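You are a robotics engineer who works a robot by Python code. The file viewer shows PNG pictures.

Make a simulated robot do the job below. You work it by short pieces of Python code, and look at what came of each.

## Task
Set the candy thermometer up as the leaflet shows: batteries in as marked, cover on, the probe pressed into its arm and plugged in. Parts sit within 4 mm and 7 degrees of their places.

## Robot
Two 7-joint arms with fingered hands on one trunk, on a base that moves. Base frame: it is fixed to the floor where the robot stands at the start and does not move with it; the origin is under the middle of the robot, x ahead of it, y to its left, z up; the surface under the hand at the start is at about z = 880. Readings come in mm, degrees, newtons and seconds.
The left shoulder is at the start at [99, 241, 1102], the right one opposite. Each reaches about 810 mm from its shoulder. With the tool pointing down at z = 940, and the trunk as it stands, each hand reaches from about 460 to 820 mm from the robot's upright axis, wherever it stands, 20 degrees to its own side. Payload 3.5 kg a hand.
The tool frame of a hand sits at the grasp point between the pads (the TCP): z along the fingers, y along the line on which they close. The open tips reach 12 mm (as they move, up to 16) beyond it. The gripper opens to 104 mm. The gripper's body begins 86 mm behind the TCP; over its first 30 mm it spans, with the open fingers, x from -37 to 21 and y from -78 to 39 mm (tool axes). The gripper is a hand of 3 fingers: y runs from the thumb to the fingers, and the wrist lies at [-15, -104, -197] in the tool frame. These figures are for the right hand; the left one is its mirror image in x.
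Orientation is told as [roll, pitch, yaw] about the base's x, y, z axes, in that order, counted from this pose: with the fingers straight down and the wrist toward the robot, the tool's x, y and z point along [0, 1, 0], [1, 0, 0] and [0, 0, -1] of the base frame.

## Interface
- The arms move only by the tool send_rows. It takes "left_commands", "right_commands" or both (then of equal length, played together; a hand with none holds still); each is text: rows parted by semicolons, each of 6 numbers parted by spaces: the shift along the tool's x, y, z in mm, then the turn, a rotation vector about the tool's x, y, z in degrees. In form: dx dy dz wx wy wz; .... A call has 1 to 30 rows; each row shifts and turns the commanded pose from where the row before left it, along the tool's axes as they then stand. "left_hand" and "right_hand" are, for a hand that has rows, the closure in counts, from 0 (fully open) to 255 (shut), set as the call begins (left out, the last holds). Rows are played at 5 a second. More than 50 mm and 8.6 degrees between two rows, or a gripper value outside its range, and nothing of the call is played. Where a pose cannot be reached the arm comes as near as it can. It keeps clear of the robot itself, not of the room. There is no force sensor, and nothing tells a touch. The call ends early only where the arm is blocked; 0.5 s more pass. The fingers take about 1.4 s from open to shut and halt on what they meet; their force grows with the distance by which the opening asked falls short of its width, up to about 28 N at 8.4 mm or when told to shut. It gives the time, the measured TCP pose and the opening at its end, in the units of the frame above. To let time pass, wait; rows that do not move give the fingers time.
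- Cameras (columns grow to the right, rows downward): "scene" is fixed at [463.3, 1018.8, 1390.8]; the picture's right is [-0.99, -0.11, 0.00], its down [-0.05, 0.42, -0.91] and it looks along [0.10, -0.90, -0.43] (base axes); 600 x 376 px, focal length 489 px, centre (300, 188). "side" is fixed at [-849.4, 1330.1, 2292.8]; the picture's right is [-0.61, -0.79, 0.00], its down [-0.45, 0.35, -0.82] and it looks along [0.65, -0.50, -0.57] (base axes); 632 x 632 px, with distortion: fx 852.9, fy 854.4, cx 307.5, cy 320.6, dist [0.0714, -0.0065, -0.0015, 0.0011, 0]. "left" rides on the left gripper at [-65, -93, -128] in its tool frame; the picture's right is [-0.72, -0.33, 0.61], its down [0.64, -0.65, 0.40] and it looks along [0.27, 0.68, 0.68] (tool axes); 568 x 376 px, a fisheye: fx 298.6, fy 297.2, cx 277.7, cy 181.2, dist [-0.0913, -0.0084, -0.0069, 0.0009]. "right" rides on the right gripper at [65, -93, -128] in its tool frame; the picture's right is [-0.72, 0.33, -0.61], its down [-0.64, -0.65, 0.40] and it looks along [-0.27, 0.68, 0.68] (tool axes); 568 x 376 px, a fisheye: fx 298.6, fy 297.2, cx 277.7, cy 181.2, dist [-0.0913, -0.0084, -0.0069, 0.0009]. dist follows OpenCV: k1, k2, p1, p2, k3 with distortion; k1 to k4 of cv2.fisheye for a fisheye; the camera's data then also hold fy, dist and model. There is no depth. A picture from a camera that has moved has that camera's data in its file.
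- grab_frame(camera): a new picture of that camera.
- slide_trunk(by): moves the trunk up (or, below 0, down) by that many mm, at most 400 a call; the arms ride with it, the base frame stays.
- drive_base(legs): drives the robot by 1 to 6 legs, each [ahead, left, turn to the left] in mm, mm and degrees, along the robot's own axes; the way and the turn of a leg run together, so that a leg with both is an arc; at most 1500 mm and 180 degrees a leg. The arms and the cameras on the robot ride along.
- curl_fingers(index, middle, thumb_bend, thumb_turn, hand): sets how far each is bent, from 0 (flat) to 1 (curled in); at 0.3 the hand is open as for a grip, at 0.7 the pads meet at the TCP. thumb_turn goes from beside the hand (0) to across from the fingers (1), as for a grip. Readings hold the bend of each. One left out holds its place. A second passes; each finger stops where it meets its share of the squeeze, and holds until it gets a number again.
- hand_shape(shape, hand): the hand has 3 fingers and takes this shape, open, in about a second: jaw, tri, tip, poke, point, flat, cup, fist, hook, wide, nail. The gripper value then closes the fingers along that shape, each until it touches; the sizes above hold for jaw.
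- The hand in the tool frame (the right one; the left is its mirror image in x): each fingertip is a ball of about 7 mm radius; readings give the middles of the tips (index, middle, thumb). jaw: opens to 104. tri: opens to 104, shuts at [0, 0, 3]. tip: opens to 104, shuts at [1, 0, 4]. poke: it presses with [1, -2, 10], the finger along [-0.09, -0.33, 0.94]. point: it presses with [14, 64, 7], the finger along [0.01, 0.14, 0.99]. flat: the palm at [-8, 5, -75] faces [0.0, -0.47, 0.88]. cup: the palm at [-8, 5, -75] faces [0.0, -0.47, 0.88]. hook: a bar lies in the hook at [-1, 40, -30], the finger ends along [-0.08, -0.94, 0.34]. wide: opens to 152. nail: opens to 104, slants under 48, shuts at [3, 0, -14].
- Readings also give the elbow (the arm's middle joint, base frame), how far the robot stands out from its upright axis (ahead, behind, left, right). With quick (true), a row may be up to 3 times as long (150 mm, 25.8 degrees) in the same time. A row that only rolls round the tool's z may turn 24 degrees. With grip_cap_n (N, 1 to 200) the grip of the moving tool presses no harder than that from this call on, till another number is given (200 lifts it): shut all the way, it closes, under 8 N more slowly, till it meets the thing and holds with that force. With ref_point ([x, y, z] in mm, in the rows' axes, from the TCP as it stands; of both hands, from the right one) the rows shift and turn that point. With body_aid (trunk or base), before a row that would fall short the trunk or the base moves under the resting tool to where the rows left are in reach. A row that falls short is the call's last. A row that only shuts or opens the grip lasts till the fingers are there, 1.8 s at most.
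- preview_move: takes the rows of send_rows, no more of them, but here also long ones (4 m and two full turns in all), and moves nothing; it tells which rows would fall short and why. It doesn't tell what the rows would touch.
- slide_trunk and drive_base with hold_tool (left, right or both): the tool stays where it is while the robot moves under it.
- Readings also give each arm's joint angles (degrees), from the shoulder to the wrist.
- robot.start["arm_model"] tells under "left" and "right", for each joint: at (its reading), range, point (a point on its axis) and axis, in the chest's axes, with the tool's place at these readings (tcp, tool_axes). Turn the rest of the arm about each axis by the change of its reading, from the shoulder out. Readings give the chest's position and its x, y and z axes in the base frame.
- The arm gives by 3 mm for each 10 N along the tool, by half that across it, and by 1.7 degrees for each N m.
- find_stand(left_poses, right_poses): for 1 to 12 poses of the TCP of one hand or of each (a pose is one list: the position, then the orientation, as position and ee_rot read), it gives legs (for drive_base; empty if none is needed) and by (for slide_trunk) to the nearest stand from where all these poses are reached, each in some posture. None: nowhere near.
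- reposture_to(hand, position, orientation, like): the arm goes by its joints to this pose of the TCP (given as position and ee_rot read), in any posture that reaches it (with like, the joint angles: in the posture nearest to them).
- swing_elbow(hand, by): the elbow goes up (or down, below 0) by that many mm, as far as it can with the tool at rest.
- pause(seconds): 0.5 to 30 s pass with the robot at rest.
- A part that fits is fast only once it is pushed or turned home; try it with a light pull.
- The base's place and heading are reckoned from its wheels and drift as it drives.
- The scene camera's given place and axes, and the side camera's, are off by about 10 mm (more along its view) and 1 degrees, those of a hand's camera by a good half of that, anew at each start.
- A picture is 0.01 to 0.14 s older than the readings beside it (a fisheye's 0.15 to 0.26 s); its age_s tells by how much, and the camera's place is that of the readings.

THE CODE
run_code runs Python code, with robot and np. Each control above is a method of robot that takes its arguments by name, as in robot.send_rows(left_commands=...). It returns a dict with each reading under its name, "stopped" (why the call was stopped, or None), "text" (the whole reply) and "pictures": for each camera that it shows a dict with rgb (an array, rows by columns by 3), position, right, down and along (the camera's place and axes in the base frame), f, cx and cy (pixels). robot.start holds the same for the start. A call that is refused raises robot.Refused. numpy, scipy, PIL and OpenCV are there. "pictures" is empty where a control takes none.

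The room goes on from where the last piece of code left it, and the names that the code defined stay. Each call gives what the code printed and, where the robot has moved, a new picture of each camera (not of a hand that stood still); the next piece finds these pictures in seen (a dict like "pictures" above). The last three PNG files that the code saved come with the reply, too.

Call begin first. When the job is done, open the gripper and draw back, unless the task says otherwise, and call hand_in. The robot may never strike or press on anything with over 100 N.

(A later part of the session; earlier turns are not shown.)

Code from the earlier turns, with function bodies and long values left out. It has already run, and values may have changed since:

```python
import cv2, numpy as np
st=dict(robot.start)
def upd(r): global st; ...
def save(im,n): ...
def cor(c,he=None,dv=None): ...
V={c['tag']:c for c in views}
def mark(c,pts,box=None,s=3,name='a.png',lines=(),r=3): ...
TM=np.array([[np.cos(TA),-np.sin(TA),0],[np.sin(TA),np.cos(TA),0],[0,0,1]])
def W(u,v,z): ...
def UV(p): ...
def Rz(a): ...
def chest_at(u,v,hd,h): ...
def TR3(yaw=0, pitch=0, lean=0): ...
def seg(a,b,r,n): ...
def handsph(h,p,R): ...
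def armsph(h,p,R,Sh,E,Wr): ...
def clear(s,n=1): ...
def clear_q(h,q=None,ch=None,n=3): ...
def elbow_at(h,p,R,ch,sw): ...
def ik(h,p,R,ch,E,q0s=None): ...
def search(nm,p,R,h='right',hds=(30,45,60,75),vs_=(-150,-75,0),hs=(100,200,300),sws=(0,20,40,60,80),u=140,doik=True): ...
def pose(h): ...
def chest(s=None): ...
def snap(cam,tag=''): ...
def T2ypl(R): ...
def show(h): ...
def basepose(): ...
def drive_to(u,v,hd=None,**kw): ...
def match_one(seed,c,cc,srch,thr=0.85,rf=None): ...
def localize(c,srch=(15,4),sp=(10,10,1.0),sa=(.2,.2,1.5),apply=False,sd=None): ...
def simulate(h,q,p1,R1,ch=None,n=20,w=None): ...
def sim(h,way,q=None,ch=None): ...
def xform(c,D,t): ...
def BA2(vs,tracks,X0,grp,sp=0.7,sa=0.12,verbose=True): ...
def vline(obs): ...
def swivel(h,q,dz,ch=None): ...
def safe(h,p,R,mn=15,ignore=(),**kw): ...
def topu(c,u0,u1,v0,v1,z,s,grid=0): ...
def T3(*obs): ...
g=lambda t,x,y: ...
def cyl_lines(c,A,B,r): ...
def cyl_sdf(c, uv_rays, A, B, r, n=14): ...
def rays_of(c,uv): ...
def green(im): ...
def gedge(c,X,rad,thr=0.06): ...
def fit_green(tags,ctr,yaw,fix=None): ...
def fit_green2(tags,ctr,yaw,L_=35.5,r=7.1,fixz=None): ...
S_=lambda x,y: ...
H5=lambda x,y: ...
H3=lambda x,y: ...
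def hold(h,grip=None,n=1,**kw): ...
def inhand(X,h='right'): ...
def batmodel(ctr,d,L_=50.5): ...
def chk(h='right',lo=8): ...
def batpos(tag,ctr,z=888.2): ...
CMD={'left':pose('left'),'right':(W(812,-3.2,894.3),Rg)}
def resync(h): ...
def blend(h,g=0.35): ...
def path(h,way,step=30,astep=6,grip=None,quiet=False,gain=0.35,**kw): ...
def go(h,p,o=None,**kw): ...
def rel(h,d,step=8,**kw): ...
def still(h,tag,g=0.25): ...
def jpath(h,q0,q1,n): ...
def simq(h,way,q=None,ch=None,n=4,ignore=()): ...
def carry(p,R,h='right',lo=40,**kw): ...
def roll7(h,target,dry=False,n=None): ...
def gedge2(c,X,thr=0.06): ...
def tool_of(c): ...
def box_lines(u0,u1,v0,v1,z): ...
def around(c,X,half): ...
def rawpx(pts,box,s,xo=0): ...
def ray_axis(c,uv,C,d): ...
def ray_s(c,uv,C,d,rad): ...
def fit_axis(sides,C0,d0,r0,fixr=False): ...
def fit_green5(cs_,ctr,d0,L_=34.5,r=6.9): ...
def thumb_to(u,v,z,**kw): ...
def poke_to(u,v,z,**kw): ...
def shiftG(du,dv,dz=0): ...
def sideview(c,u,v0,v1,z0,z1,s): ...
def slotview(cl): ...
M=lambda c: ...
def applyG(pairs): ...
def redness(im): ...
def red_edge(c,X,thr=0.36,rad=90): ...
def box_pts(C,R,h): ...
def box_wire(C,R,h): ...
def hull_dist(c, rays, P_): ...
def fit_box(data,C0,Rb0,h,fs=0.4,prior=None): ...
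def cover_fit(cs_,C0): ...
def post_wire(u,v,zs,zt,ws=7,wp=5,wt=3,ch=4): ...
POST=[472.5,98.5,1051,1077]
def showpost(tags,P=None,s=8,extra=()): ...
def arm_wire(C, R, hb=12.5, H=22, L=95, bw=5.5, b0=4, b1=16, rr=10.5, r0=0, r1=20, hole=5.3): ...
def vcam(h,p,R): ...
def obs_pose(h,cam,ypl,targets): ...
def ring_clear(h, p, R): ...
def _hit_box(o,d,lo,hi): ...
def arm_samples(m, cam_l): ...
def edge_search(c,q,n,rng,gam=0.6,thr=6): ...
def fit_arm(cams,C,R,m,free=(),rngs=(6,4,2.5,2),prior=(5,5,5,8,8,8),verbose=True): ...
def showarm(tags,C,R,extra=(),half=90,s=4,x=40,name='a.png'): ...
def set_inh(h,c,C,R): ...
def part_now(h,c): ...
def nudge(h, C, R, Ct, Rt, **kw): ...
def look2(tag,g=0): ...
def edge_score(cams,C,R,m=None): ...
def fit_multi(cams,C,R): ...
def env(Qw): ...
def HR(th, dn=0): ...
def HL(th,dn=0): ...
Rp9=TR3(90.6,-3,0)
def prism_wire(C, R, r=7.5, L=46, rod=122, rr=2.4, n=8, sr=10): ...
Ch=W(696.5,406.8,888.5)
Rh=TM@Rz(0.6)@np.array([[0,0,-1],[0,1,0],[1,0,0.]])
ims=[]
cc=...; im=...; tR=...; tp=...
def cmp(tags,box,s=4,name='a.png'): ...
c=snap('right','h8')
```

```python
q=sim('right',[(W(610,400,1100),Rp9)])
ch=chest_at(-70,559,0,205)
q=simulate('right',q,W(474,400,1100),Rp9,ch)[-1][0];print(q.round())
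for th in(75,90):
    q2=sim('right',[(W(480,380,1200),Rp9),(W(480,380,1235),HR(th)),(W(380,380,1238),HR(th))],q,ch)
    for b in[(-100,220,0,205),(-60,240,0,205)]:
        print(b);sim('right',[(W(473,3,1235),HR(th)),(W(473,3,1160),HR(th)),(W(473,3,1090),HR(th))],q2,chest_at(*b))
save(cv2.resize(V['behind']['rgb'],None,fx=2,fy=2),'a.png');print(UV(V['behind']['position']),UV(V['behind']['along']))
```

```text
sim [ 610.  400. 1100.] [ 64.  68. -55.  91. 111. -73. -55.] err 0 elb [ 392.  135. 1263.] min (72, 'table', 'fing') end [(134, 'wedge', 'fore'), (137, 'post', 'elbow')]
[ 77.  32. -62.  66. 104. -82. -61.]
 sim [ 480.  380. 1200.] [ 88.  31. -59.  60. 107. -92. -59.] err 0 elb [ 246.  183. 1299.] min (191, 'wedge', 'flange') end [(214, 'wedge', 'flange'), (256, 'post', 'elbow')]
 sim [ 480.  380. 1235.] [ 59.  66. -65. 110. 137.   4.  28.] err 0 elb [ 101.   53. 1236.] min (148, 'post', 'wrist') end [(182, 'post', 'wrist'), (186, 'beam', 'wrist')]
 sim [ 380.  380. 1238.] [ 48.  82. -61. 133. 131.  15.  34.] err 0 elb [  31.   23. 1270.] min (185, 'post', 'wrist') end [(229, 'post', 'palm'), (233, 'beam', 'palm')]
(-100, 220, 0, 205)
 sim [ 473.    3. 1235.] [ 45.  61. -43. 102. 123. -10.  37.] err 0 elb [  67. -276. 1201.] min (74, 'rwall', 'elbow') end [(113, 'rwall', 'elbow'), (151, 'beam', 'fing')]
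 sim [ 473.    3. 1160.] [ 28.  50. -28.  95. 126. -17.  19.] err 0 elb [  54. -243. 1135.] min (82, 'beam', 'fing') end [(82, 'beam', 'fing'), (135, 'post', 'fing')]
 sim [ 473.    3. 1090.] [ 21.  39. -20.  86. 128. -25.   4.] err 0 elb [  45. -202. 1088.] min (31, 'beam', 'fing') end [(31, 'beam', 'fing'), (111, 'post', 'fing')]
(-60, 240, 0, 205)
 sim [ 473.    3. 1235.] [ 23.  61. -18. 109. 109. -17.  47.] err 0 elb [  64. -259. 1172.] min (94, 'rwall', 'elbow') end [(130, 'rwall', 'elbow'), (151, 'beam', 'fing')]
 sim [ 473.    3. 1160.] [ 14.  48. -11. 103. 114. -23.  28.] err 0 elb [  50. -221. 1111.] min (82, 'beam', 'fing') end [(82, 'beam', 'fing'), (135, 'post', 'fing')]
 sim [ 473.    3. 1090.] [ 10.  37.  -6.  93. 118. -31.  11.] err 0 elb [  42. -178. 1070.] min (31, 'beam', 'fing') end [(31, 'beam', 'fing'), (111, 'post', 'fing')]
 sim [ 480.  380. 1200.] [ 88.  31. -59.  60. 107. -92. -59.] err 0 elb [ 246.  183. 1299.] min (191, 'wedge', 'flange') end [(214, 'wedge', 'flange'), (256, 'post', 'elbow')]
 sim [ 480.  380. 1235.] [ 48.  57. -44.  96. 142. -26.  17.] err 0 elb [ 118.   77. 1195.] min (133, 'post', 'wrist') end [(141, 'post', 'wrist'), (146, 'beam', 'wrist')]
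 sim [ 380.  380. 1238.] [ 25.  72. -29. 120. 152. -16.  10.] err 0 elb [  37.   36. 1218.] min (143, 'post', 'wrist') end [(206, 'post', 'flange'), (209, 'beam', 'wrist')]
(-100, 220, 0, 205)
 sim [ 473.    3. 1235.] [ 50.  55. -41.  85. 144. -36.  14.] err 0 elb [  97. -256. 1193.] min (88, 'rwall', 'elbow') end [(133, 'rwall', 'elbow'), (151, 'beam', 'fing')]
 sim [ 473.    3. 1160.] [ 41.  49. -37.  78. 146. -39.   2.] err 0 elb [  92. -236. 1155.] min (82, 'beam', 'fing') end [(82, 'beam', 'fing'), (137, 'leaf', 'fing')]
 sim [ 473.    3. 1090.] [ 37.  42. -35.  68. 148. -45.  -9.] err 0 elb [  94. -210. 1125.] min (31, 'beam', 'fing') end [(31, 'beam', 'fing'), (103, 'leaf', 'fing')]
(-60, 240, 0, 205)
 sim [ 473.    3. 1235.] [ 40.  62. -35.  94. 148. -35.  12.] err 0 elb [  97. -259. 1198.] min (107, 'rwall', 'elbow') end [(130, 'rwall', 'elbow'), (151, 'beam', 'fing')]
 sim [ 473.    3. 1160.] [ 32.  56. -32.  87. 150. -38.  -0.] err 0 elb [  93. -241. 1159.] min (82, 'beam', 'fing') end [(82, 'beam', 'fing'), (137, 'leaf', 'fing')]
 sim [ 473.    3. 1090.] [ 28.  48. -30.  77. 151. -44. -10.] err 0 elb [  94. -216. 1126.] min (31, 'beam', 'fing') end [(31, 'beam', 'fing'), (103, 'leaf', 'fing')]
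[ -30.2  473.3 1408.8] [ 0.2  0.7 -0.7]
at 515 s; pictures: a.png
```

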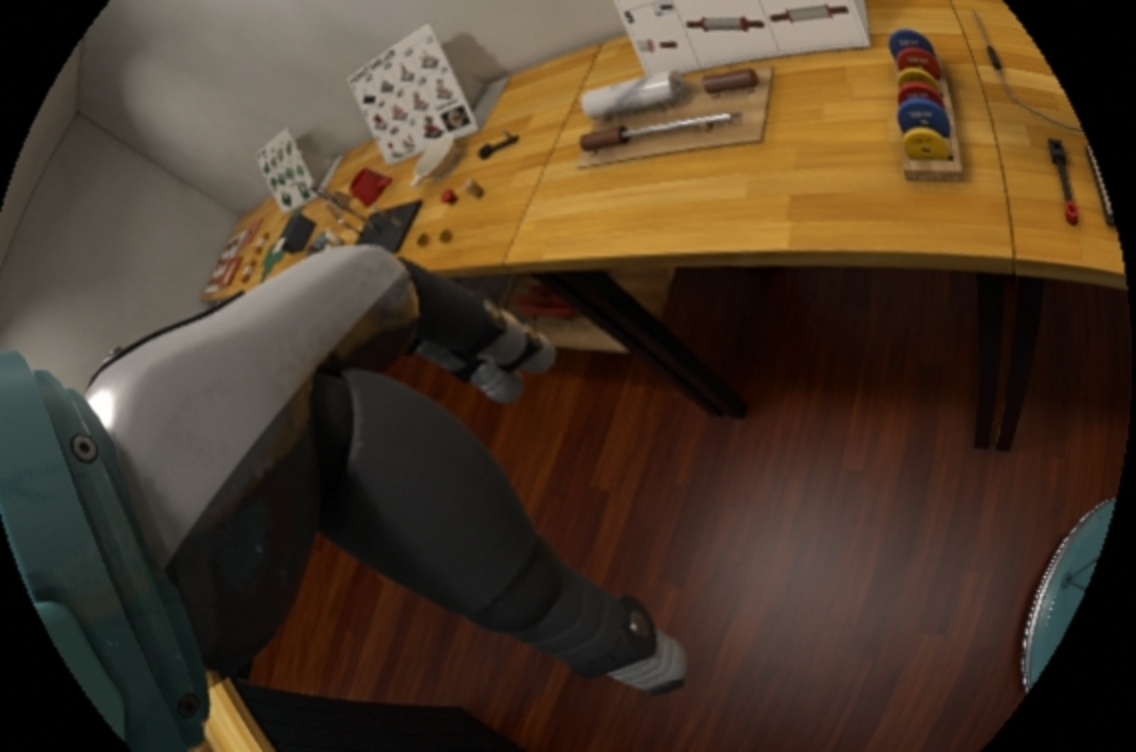

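```python
carry(W(660,404,1000),Rp9,lo=9,ignore=('table',),step=12)
carry(W(610,400,1100),Rp9,lo=9,step=12)
c=snap('right','h9')
r=drive_to(-70,559);print(r['stopped']);resync('left');resync('right');show('right');chk('right',9)
r=drive_to(-70,559,0,hold_tool='right');print(r['stopped']);resync('left');resync('right');show('right');show('left');chk('right',9)
c=snap('right','h10')
cmp(['h8','h9','h10'],(205,195,405,355),3)
```

```text
right uvz [ 659.5  402.  1000.5] ypl [90.9 -3.1  0.1] w 11.4 J [ 59.  55. -57.  68. 109. -70. -71.] elb [ 419.  182. 1219.] [(83, 'leaf', 'wrist'), (103, 'post', 'elbow'), (107, 'beam', 'elbow')]
right uvz [ 608.5  400.6 1099.8] ypl [90.9 -3.1  0. ] w 10.1 J [ 63.  68. -54.  91. 111. -73. -55.] elb [ 392.  135. 1260.] [(135, 'wedge', 'fore'), (136, 'post', 'elbow'), (139, 'beam', 'elbow')]
base [-71.4 558.8  20. ] [567.0, 240.0, 510.0, 579.0]
None
right uvz [ 471.7  399.9 1099.2] ypl [90.3 -3.  -0.1] w 10.2 J [ 63.  68. -54.  92. 111. -72. -54.] elb [ 253.  134. 1262.] [(193, 'wedge', 'flange'), (207, 'post', 'fore'), (211, 'beam', 'fore')]
base [-76.5 561.1  -0. ] [609.0, 240.0, 511.0, 449.0]
None
right uvz [ 471.   400.3 1100. ] ypl [90.6 -3.  -0.3] w 10.2 J [ 76.  31. -60.  64. 103. -82. -63.] elb [ 227.  187. 1247.] [(194, 'wedge', 'flange'), (215, 'body', 'fing'), (219, 'post', 'fore')]
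left uvz [ 423.1  756.9 1245.1] ypl [-15.2   0.1   0. ] w 45.8 J [ 82.  44. -50. 109.  66. -96.  39.] elb [ 195.  993. 1289.] [(365, 'table', 'elbow'), (375, 'leaf2', 'fing'), (433, 'back', 'fing')]
at 525 s; pictures: scene, right, left, side, a.png
```

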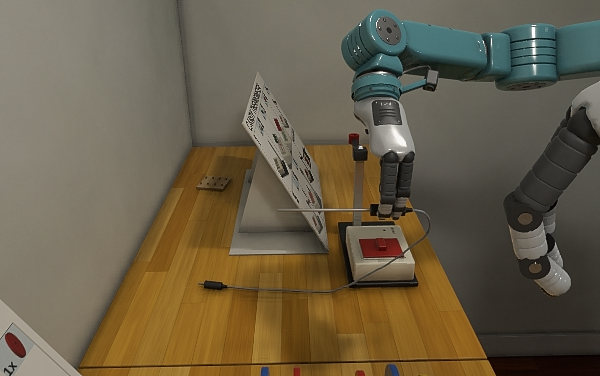

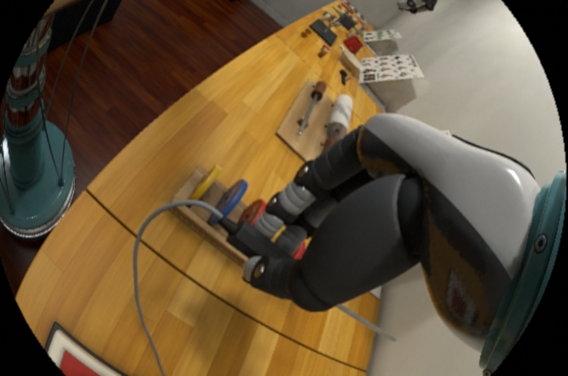

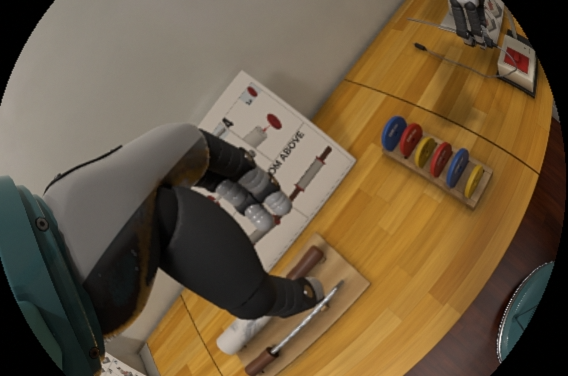

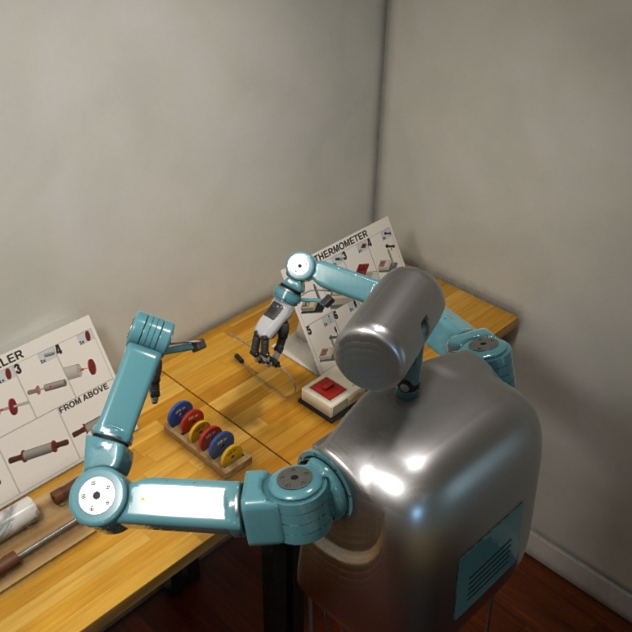

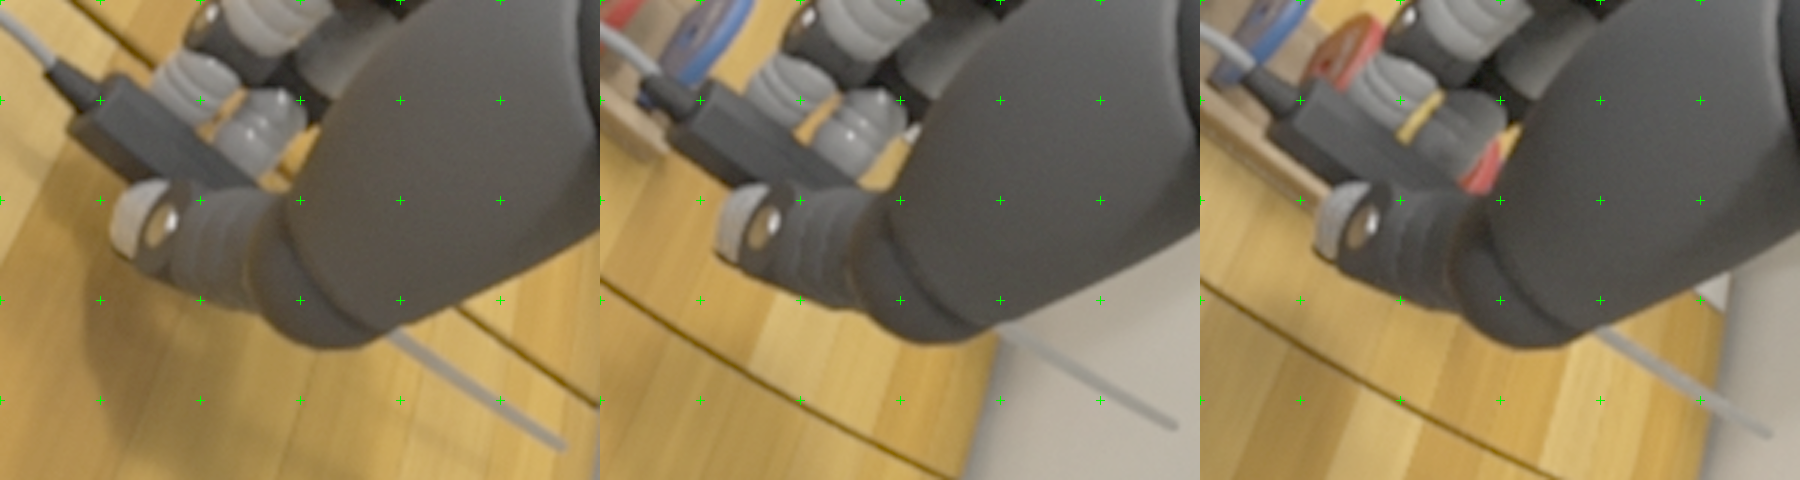

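```python
sim('right',[(W(470,410,1130),HR(90))])
carry(W(470,410,1130),HR(90),lo=8,step=12,astep=3.5)
c=still('right','h11');s=snap('scene','s12')
cmp(['h10','h11'],(205,195,425,365),4)
save(cv2.resize(s['rgb'],None,fx=2,fy=2,interpolation=cv2.INTER_CUBIC),'b.png')
```

```text
sim [ 470.  410. 1130.] [ 35.  45. -39.  87. 144. -29.  -1.] err 0 elb [ 102.  119. 1135.] min (70, 'post', 'wrist') end [(105, 'post', 'wrist'), (106, 'beam', 'wrist')]
right uvz [ 468.6  410.7 1129.8] ypl [-0.2  0.  89.9] w 10.2 J [ 34.  44. -38.  88. 141. -29.   1.] elb [ 102.  121. 1132.] [(107, 'post', 'wrist'), (109, 'beam', 'wrist'), (142, 'body', 'wrist')]
at 533 s; pictures: scene, right, side, a.png, b.png
```

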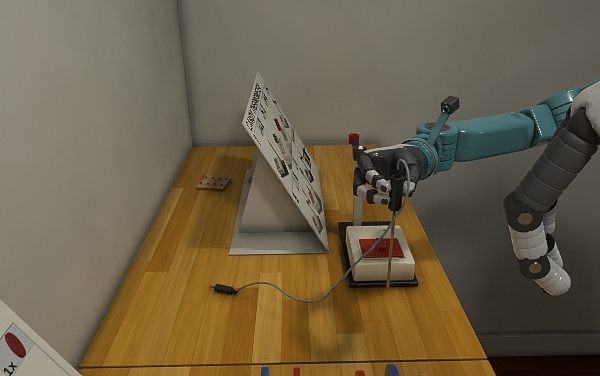

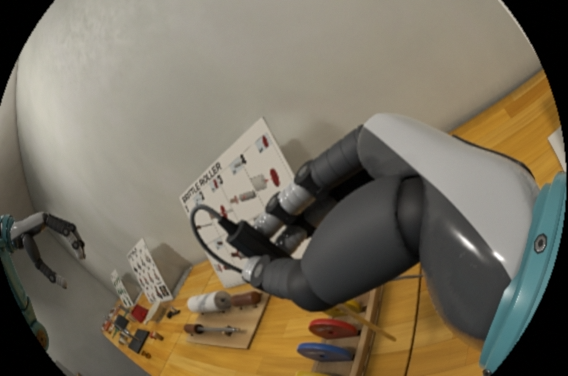

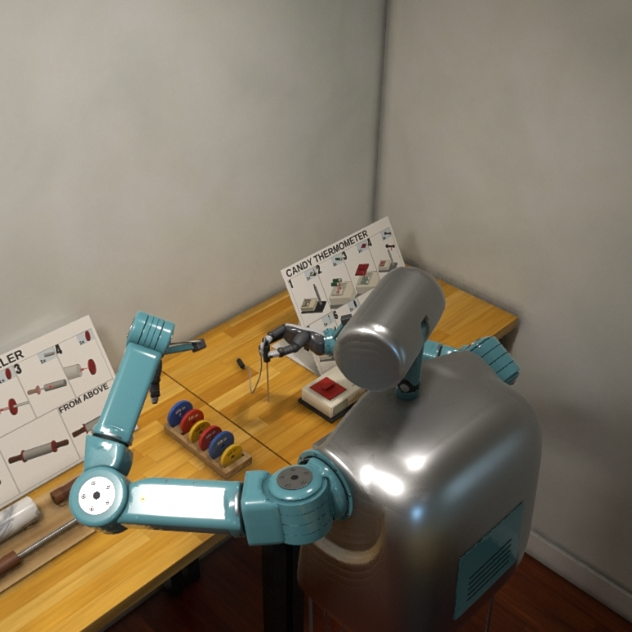

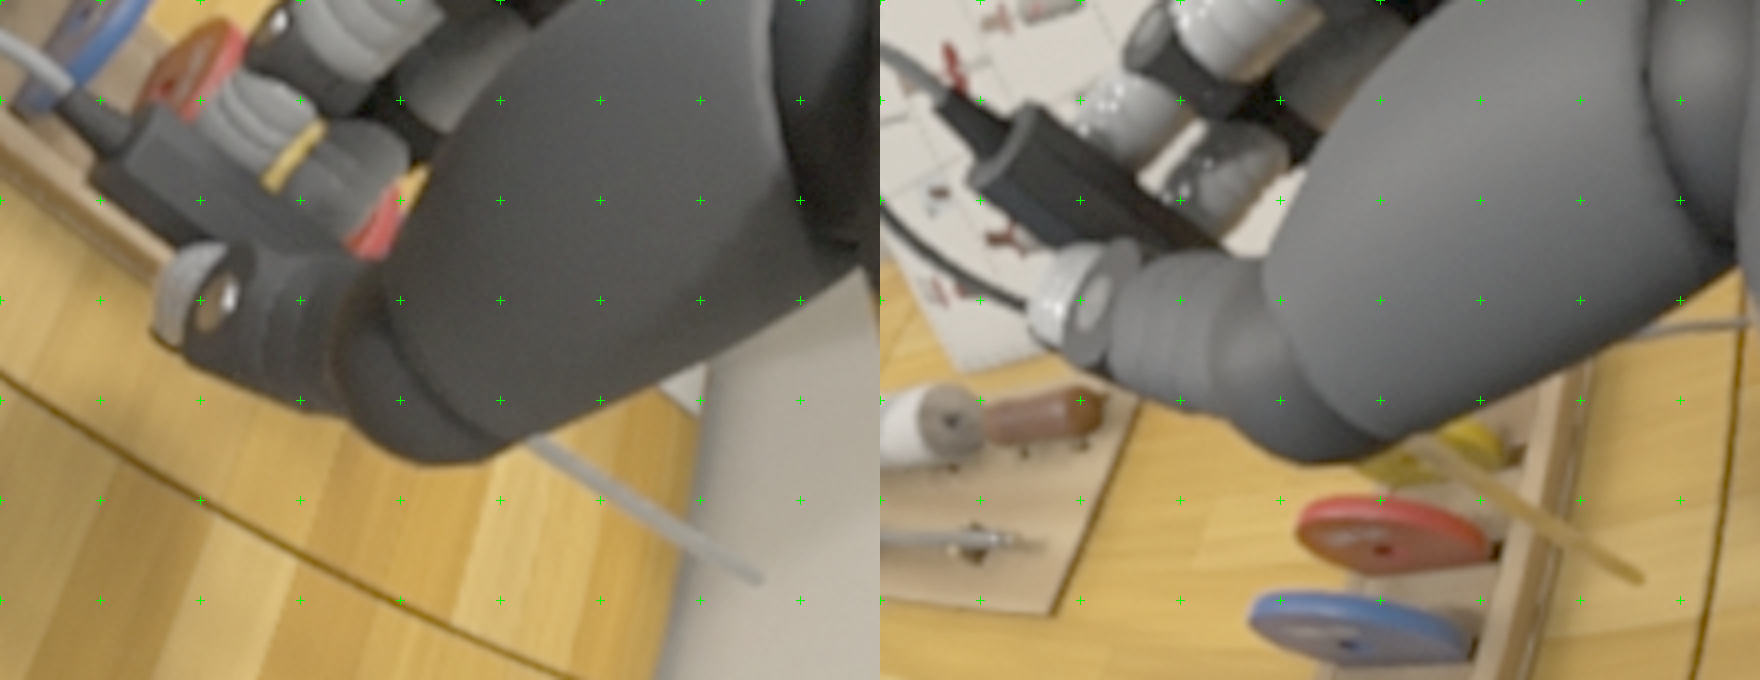

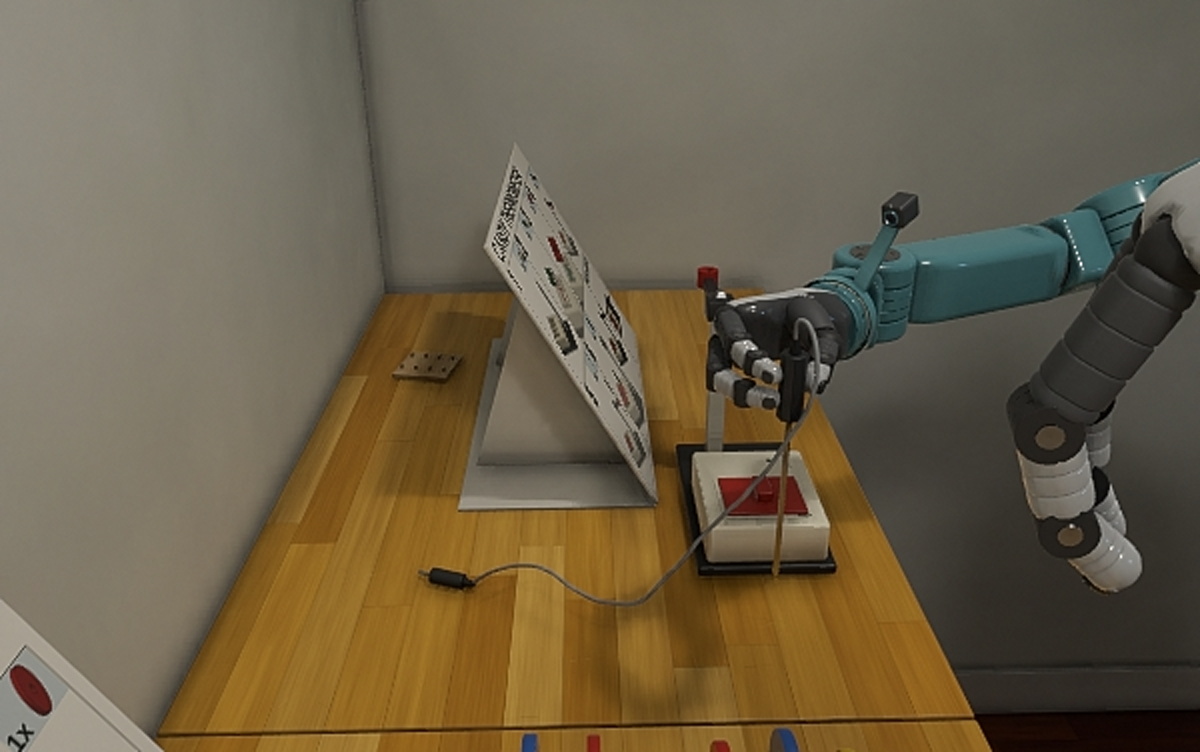

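```python
carry(W(430,400,1180),HR(90),lo=8,step=8)
s=snap('scene','s13')
carry(W(390,385,1220),HR(90),lo=8,step=8)
c=still('right','h12');s=snap('scene','s14')
save(np.hstack([cv2.resize(V[t]['rgb'][60:376,180:480],None,fx=2.5,fy=2.5,interpolation=cv2.INTER_CUBIC) for t in('s13','s14')]),'a.png')
save(topu(cor(V['s14']),380,760,200,480,887,2.5,20),'b.png')
```

```text
right uvz [ 430.   400.5 1180.5] ypl [-0.2 -0.1 89.9] w 10.4 J [ 32.  55. -37. 103. 141. -22.   9.] elb [  75.   79. 1162.] [(148, 'post', 'wrist'), (151, 'beam', 'wrist'), (196, 'wedge', 'palm')]
right uvz [ 389.8  385.  1219.7] ypl [ 0.2  0.  89.8] w 10.4 J [ 25.  64. -30. 114. 142. -19.  15.] elb [  41.   52. 1191.] [(189, 'post', 'wrist'), (193, 'beam', 'wrist'), (240, 'body', 'flange')]
at 541 s; pictures: scene, right, side, a.png, b.png
```

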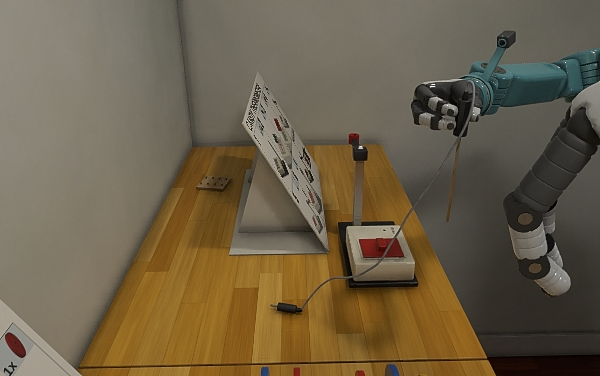

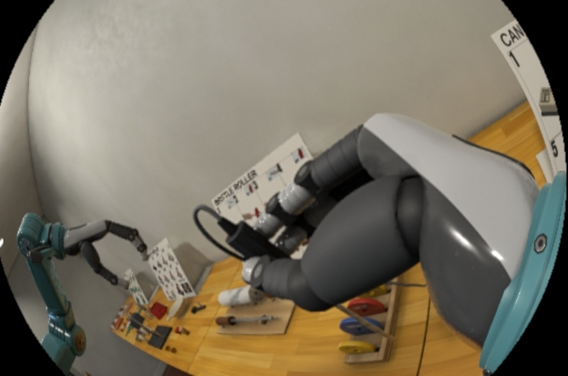

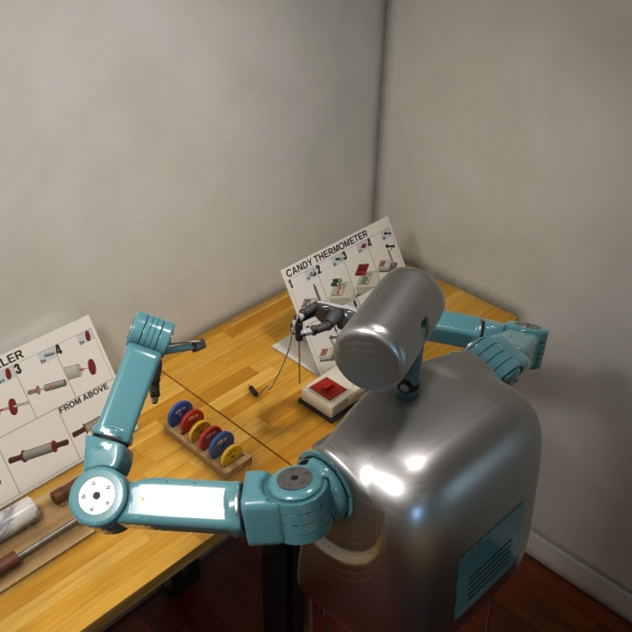

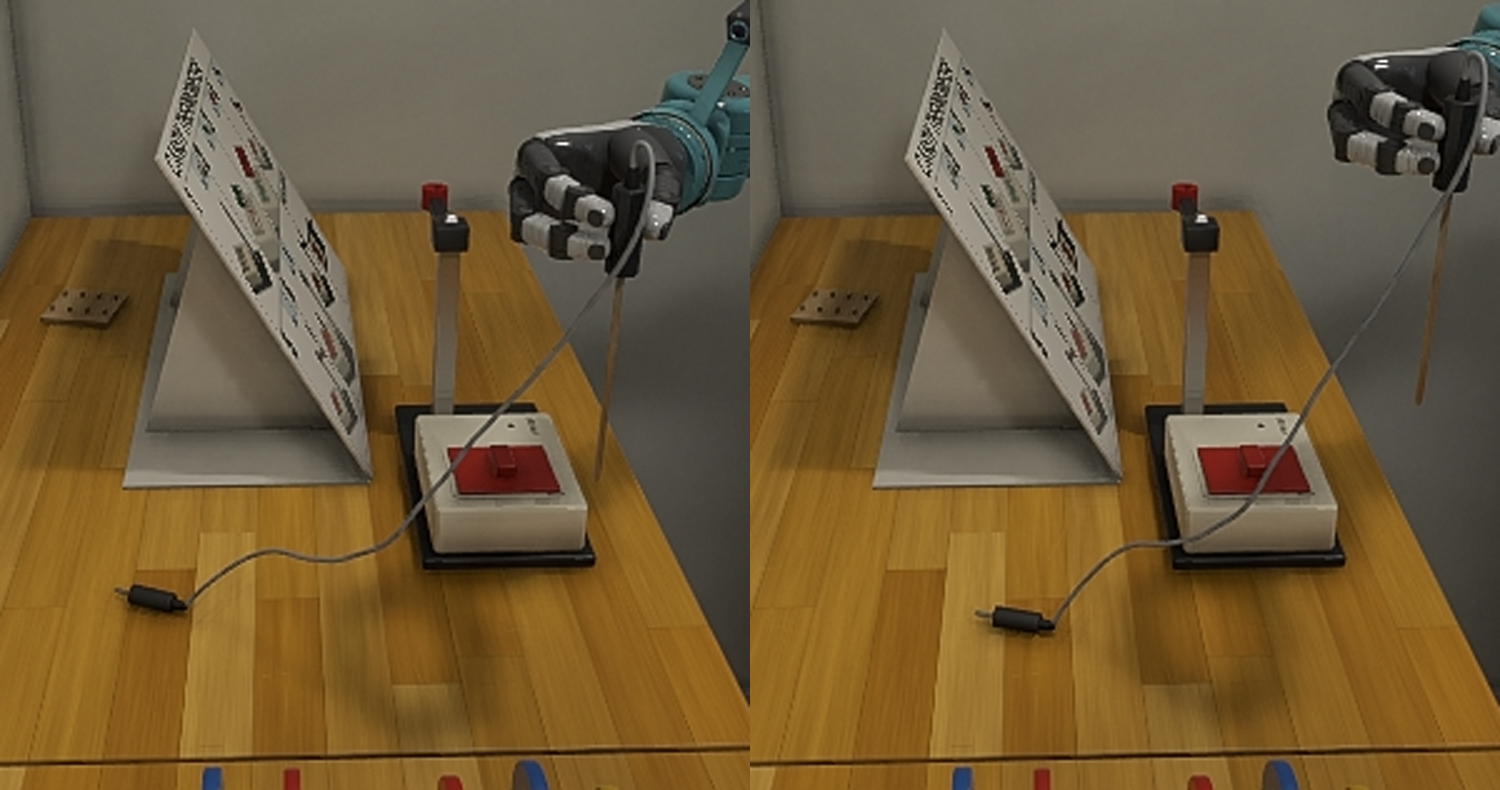

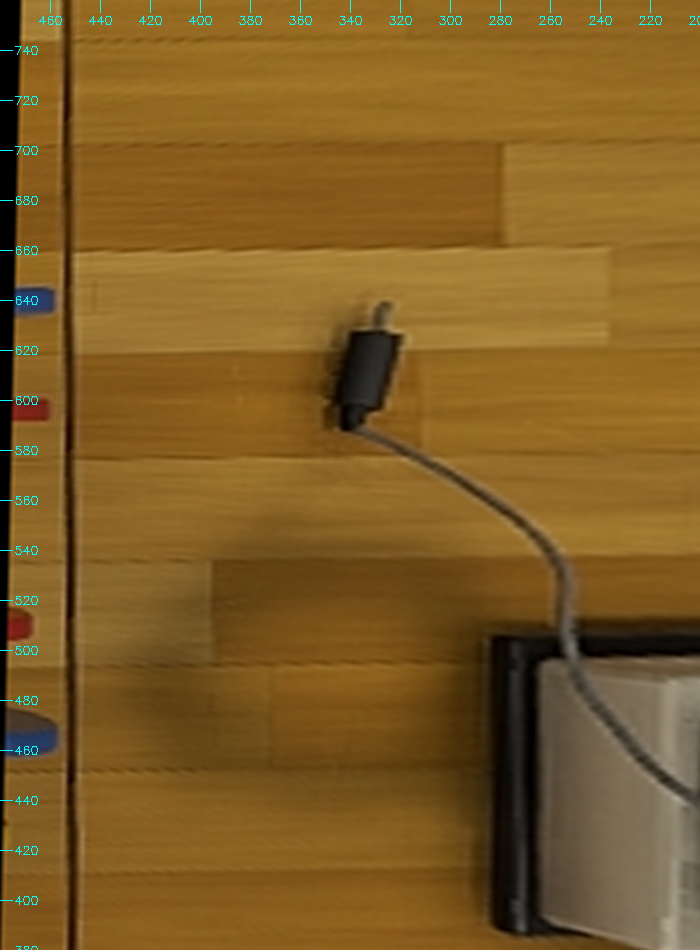

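```python
carry(W(345,385,1250),HR(90),lo=8,step=7)
c=still('right','h13');s=snap('scene','s15')
save(cv2.resize(s['rgb'][20:376,180:540],None,fx=2.5,fy=2.5,interpolation=cv2.INTER_CUBIC),'a.png')
save(topu(cor(s),380,660,240,480,887,3,20),'b.png')
```

```text
right uvz [ 345.5  386.3 1251.3] ypl [ 0.2  0.  89.8] w 10.4 J [ 12.  72. -16. 126. 141. -15.  21.] elb [   8.   34. 1219.] [(239, 'post', 'flange'), (243, 'beam', 'flange'), (284, 'body', 'flange')]
  joints differ from the prediction by 6.706307796545929
at 544 s; pictures: scene, right, side, a.png, b.png
```

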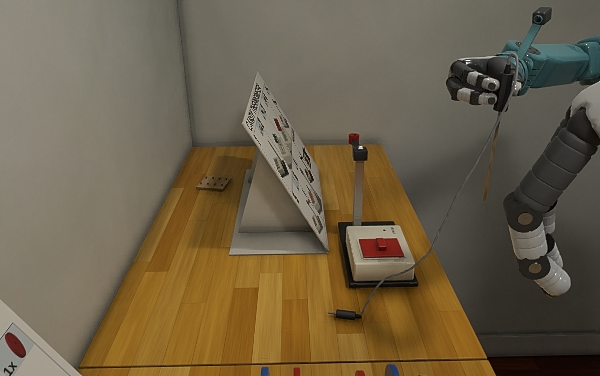

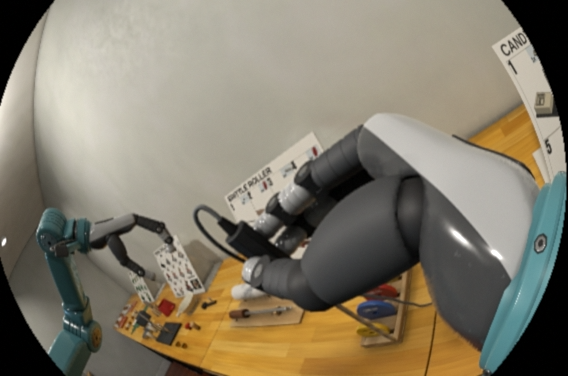

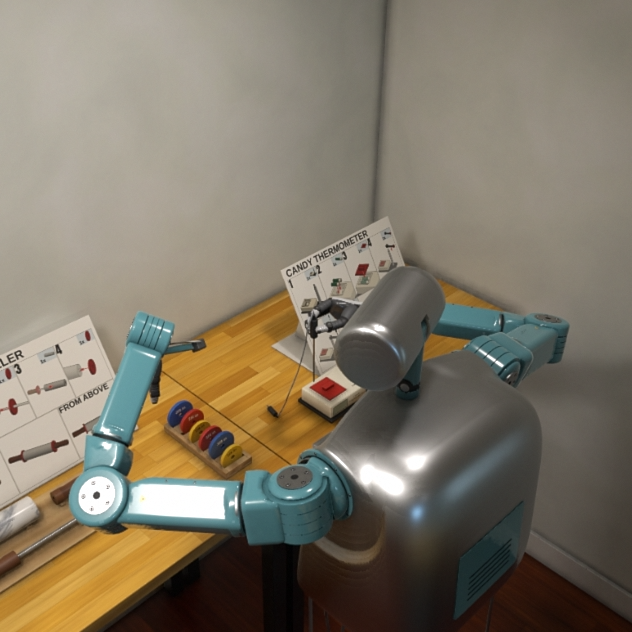

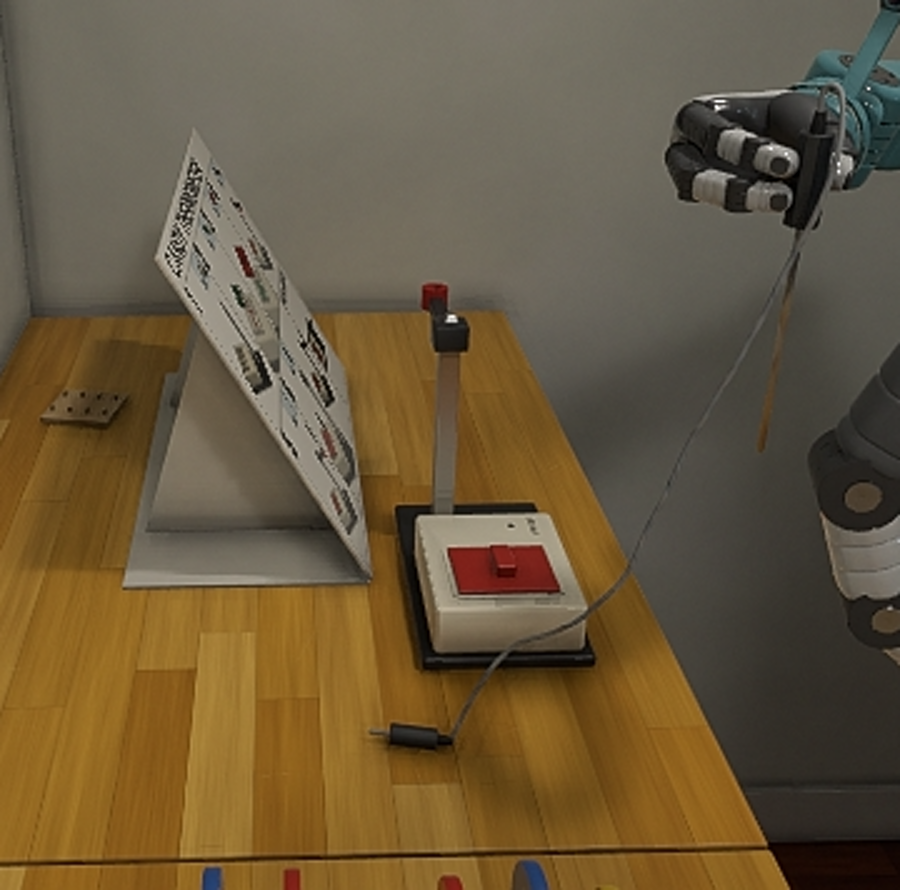

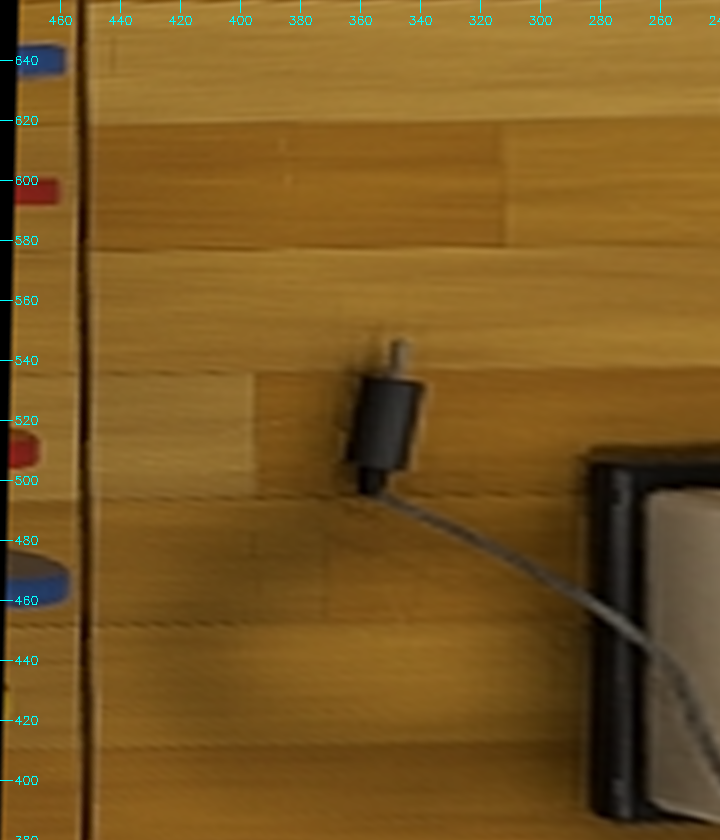

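```python
carry(W(370,385,1160),HR(90),lo=8,step=10)
r=drive_to(-56,361);print(r['stopped']);resync('left');resync('right');show('right');chk('right',8)
ch=chest_at(12,240,0,205);sim('right',[CMD['right']],None,ch)
r=drive_to(12,240,hold_tool='right');print(r['stopped']);resync('left');resync('right');show('right');show('left');chk('right',8)
c=snap('left','m0');localize(c,srch=(15,4),sp=(8,8,1),sa=(.2,.2,1.5))
mark(cor(c),[],None,2,'a.png',lines=post_wire(*POST)+box_lines(394,497,138,269,930.8))
```

```text
right uvz [ 371.1  384.2 1159.3] ypl [ 0.1  0.2 90.1] w 10.4 J [  9.  55. -18. 112. 136. -25.   9.] elb [   8.   79. 1142.] [(178, 'post', 'flange'), (180, 'beam', 'flange'), (188, 'body', 'flange')]
base [-55.7 361.4   0.1] [566.0, 240.0, 511.0, 560.0]
None
right uvz [ 393.7  188.5 1158.8] ypl [ 0.1  0.2 90. ] w 10.4 J [  9.  55. -18. 112. 136. -25.  10.] elb [  34. -121. 1142.] [(70, 'post', 'palm'), (73, 'beam', 'palm'), (196, 'body', 'flange')]
 sim [ 393.7  188.5 1158.8] [ 36.  61. -64. 133. 132.  13.  12.] err 0 elb [ 156. -253. 1174.] min (47, 'beam', 'palm') end [(70, 'post', 'palm'), (72, 'beam', 'palm')]
base [ 18.7 243.5  -0.1] [566.0, 240.0, 511.0, 558.0]
None
right uvz [ 395.4  191.3 1158.7] ypl [ 0.1  0.2 90.1] w 10.4 J [ 33.  60. -63. 131. 129.  12.  14.] elb [ 153. -249. 1171.] [(69, 'post', 'palm'), (71, 'beam', 'palm'), (140, 'rwall', 'elbow')]
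left uvz [ 514.3  439.3 1245. ] ypl [-15.2   0.1   0. ] w 45.8 J [ 82.  44. -50. 109.  66. -96.  39.] elb [ 287.  675. 1290.] [(295, 'leaf2', 'fing'), (307, 'leaf', 'fing'), (326, 'wedge', 'cam')]
loc n 25 med 0.14 duvz [-0.7  -0.41  0.9 ] rot [ 0.01 -0.09 -0.14]
at 555 s; pictures: scene, right, left, side, a.png
```

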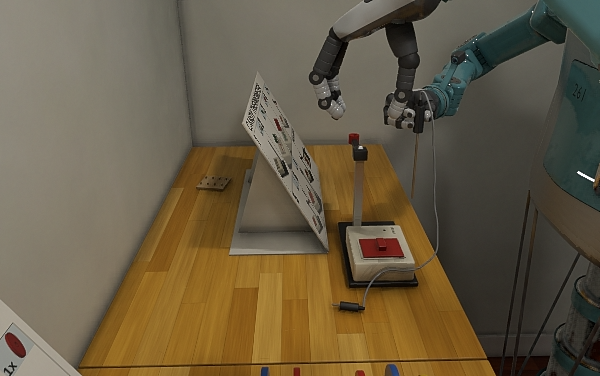

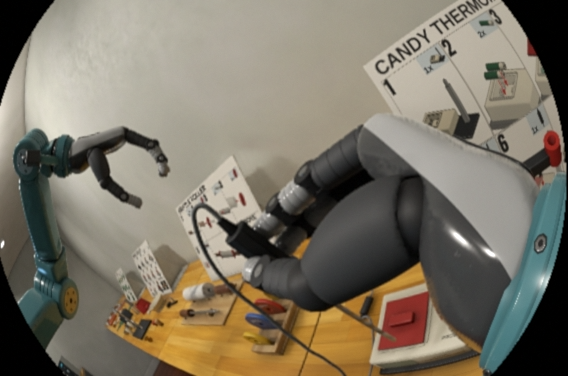

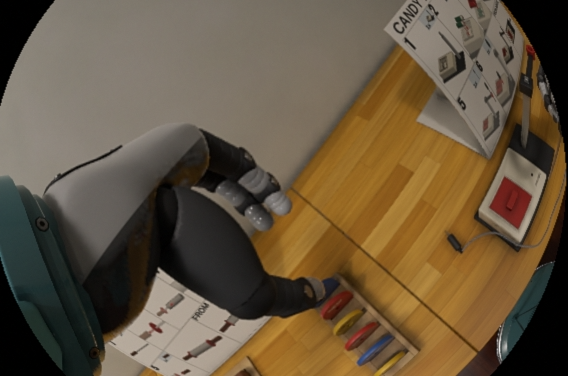

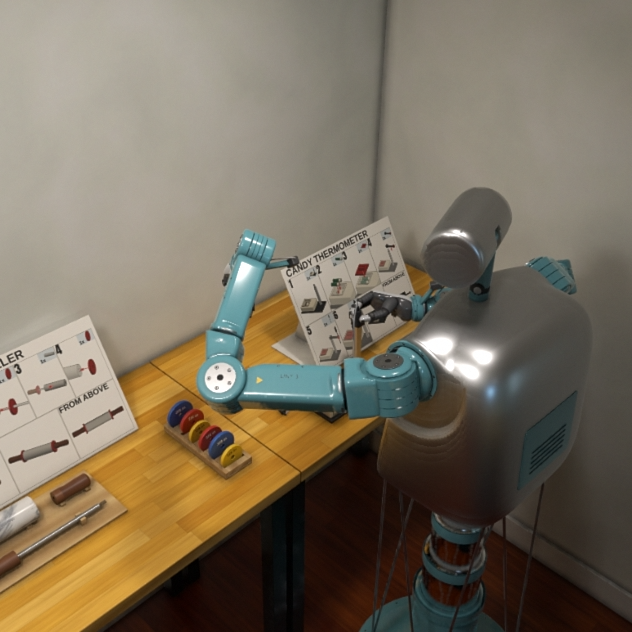

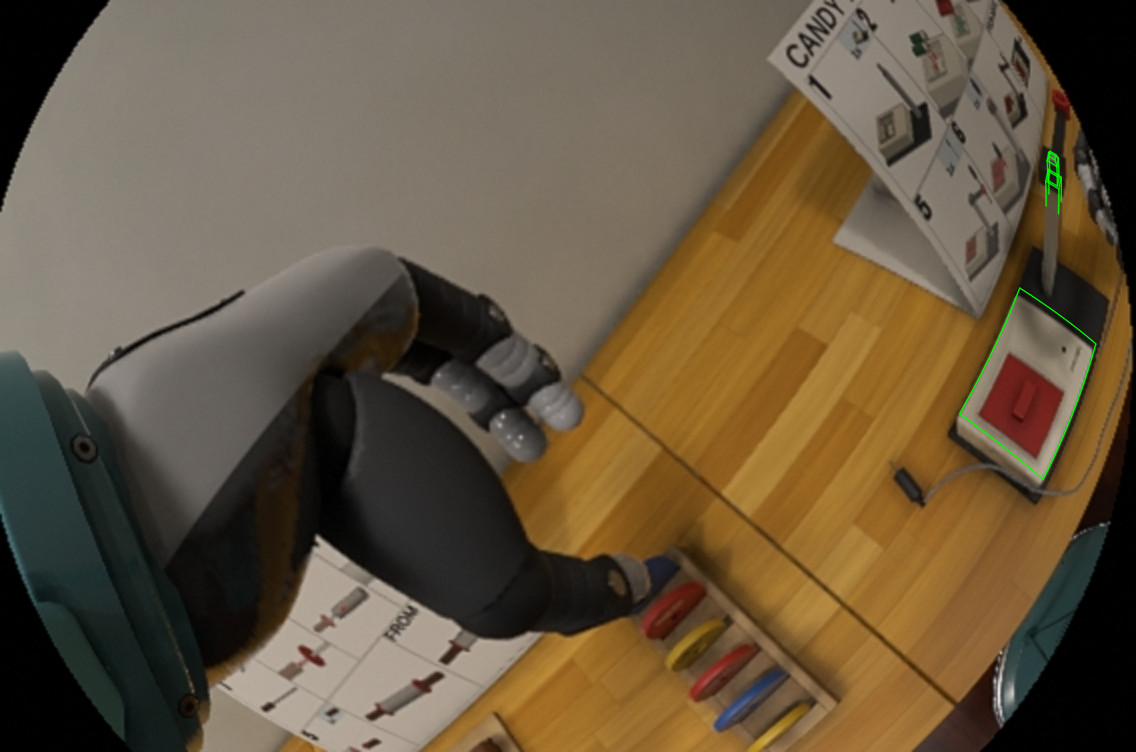

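```python
sim('left',[(W(530,380,1020),TR3(-70,0,0)),(W(520,340,935),TR3(-100,-3,0)),(W(512,335,892),TR3(-100,-3,0))])
safe('left',W(535,385,1020),TR3(-70,0,0),step=25)
c=still('left','m1');localize(c,srch=(4,2),sp=(2,2,1),sa=(.2,.2,.3))
safe('left',W(530,350,945),TR3(-98,-3,0),step=20,grip=165)
c=still('left','m2')
save(np.hstack([topu(cor(V[t]),470,560,300,370,887,9,10) for t in('m1','m2')]),'a.png')
ims=[]
for t in('m1','m2'):
    cc=cor(V[t]);bx=around(cc,W(512,335,888),40);print(bx,UV(cc['position']));im=mark(cc,[],bx,9,None);ims.append((255*(im/255.)**0.55).astype(np.uint8))
save(np.hstack(ims),'b.png')
```

```text
sim [ 530.  380. 1020.] [ 60.  37. -57.  86.  82. -67. -33.] err 0 elb [ 280.  642. 1189.] min (144, 'body', 'fing') end [(144, 'body', 'fing'), (166, 'table', 'fing')]
 sim [520. 340. 935.] [ 58.  21. -60.  58.  94. -74. -77.] err 0 elb [ 303.  567. 1164.] min (48, 'body', 'fing') end [(48, 'body', 'fing'), (79, 'table', 'fing')]
 sim [512. 335. 892.] [ 55.  19. -60.  53.  93. -71. -82.] err 0 elb [ 297.  554. 1148.] min (17, 'body', 'fing') end [(17, 'body', 'fing'), (36, 'table', 'fing')]
left uvz [ 536.8  386.3 1021.7] ypl [-69.8   0.    0. ] w 45.8 J [ 60.  36. -56.  84.  82. -68. -34.] elb [ 281.  641. 1189.] [(151, 'body', 'fing'), (169, 'table', 'fing'), (179, 'leaf', 'fing')]
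loc n 26 med 0.09 duvz [ 0.09 -0.51 -0.14] rot [-0.05 -0.03 -0.02]
left uvz [529.5 351.2 946. ] ypl [-98.   -3.2   0.3] w 35.1 J [ 59.  21. -57.  58.  92. -75. -77.] elb [ 304.  568. 1168.] [(67, 'body', 'fing'), (90, 'table', 'fing'), (140, 'leaf', 'fing')]
(342, 181, 422, 261) [ 441.8  448.  1160.5]
(303, 194, 383, 274) [ 477.6  458.1 1078.5]
at 563 s; pictures: scene, left, side, a.png, b.png
```

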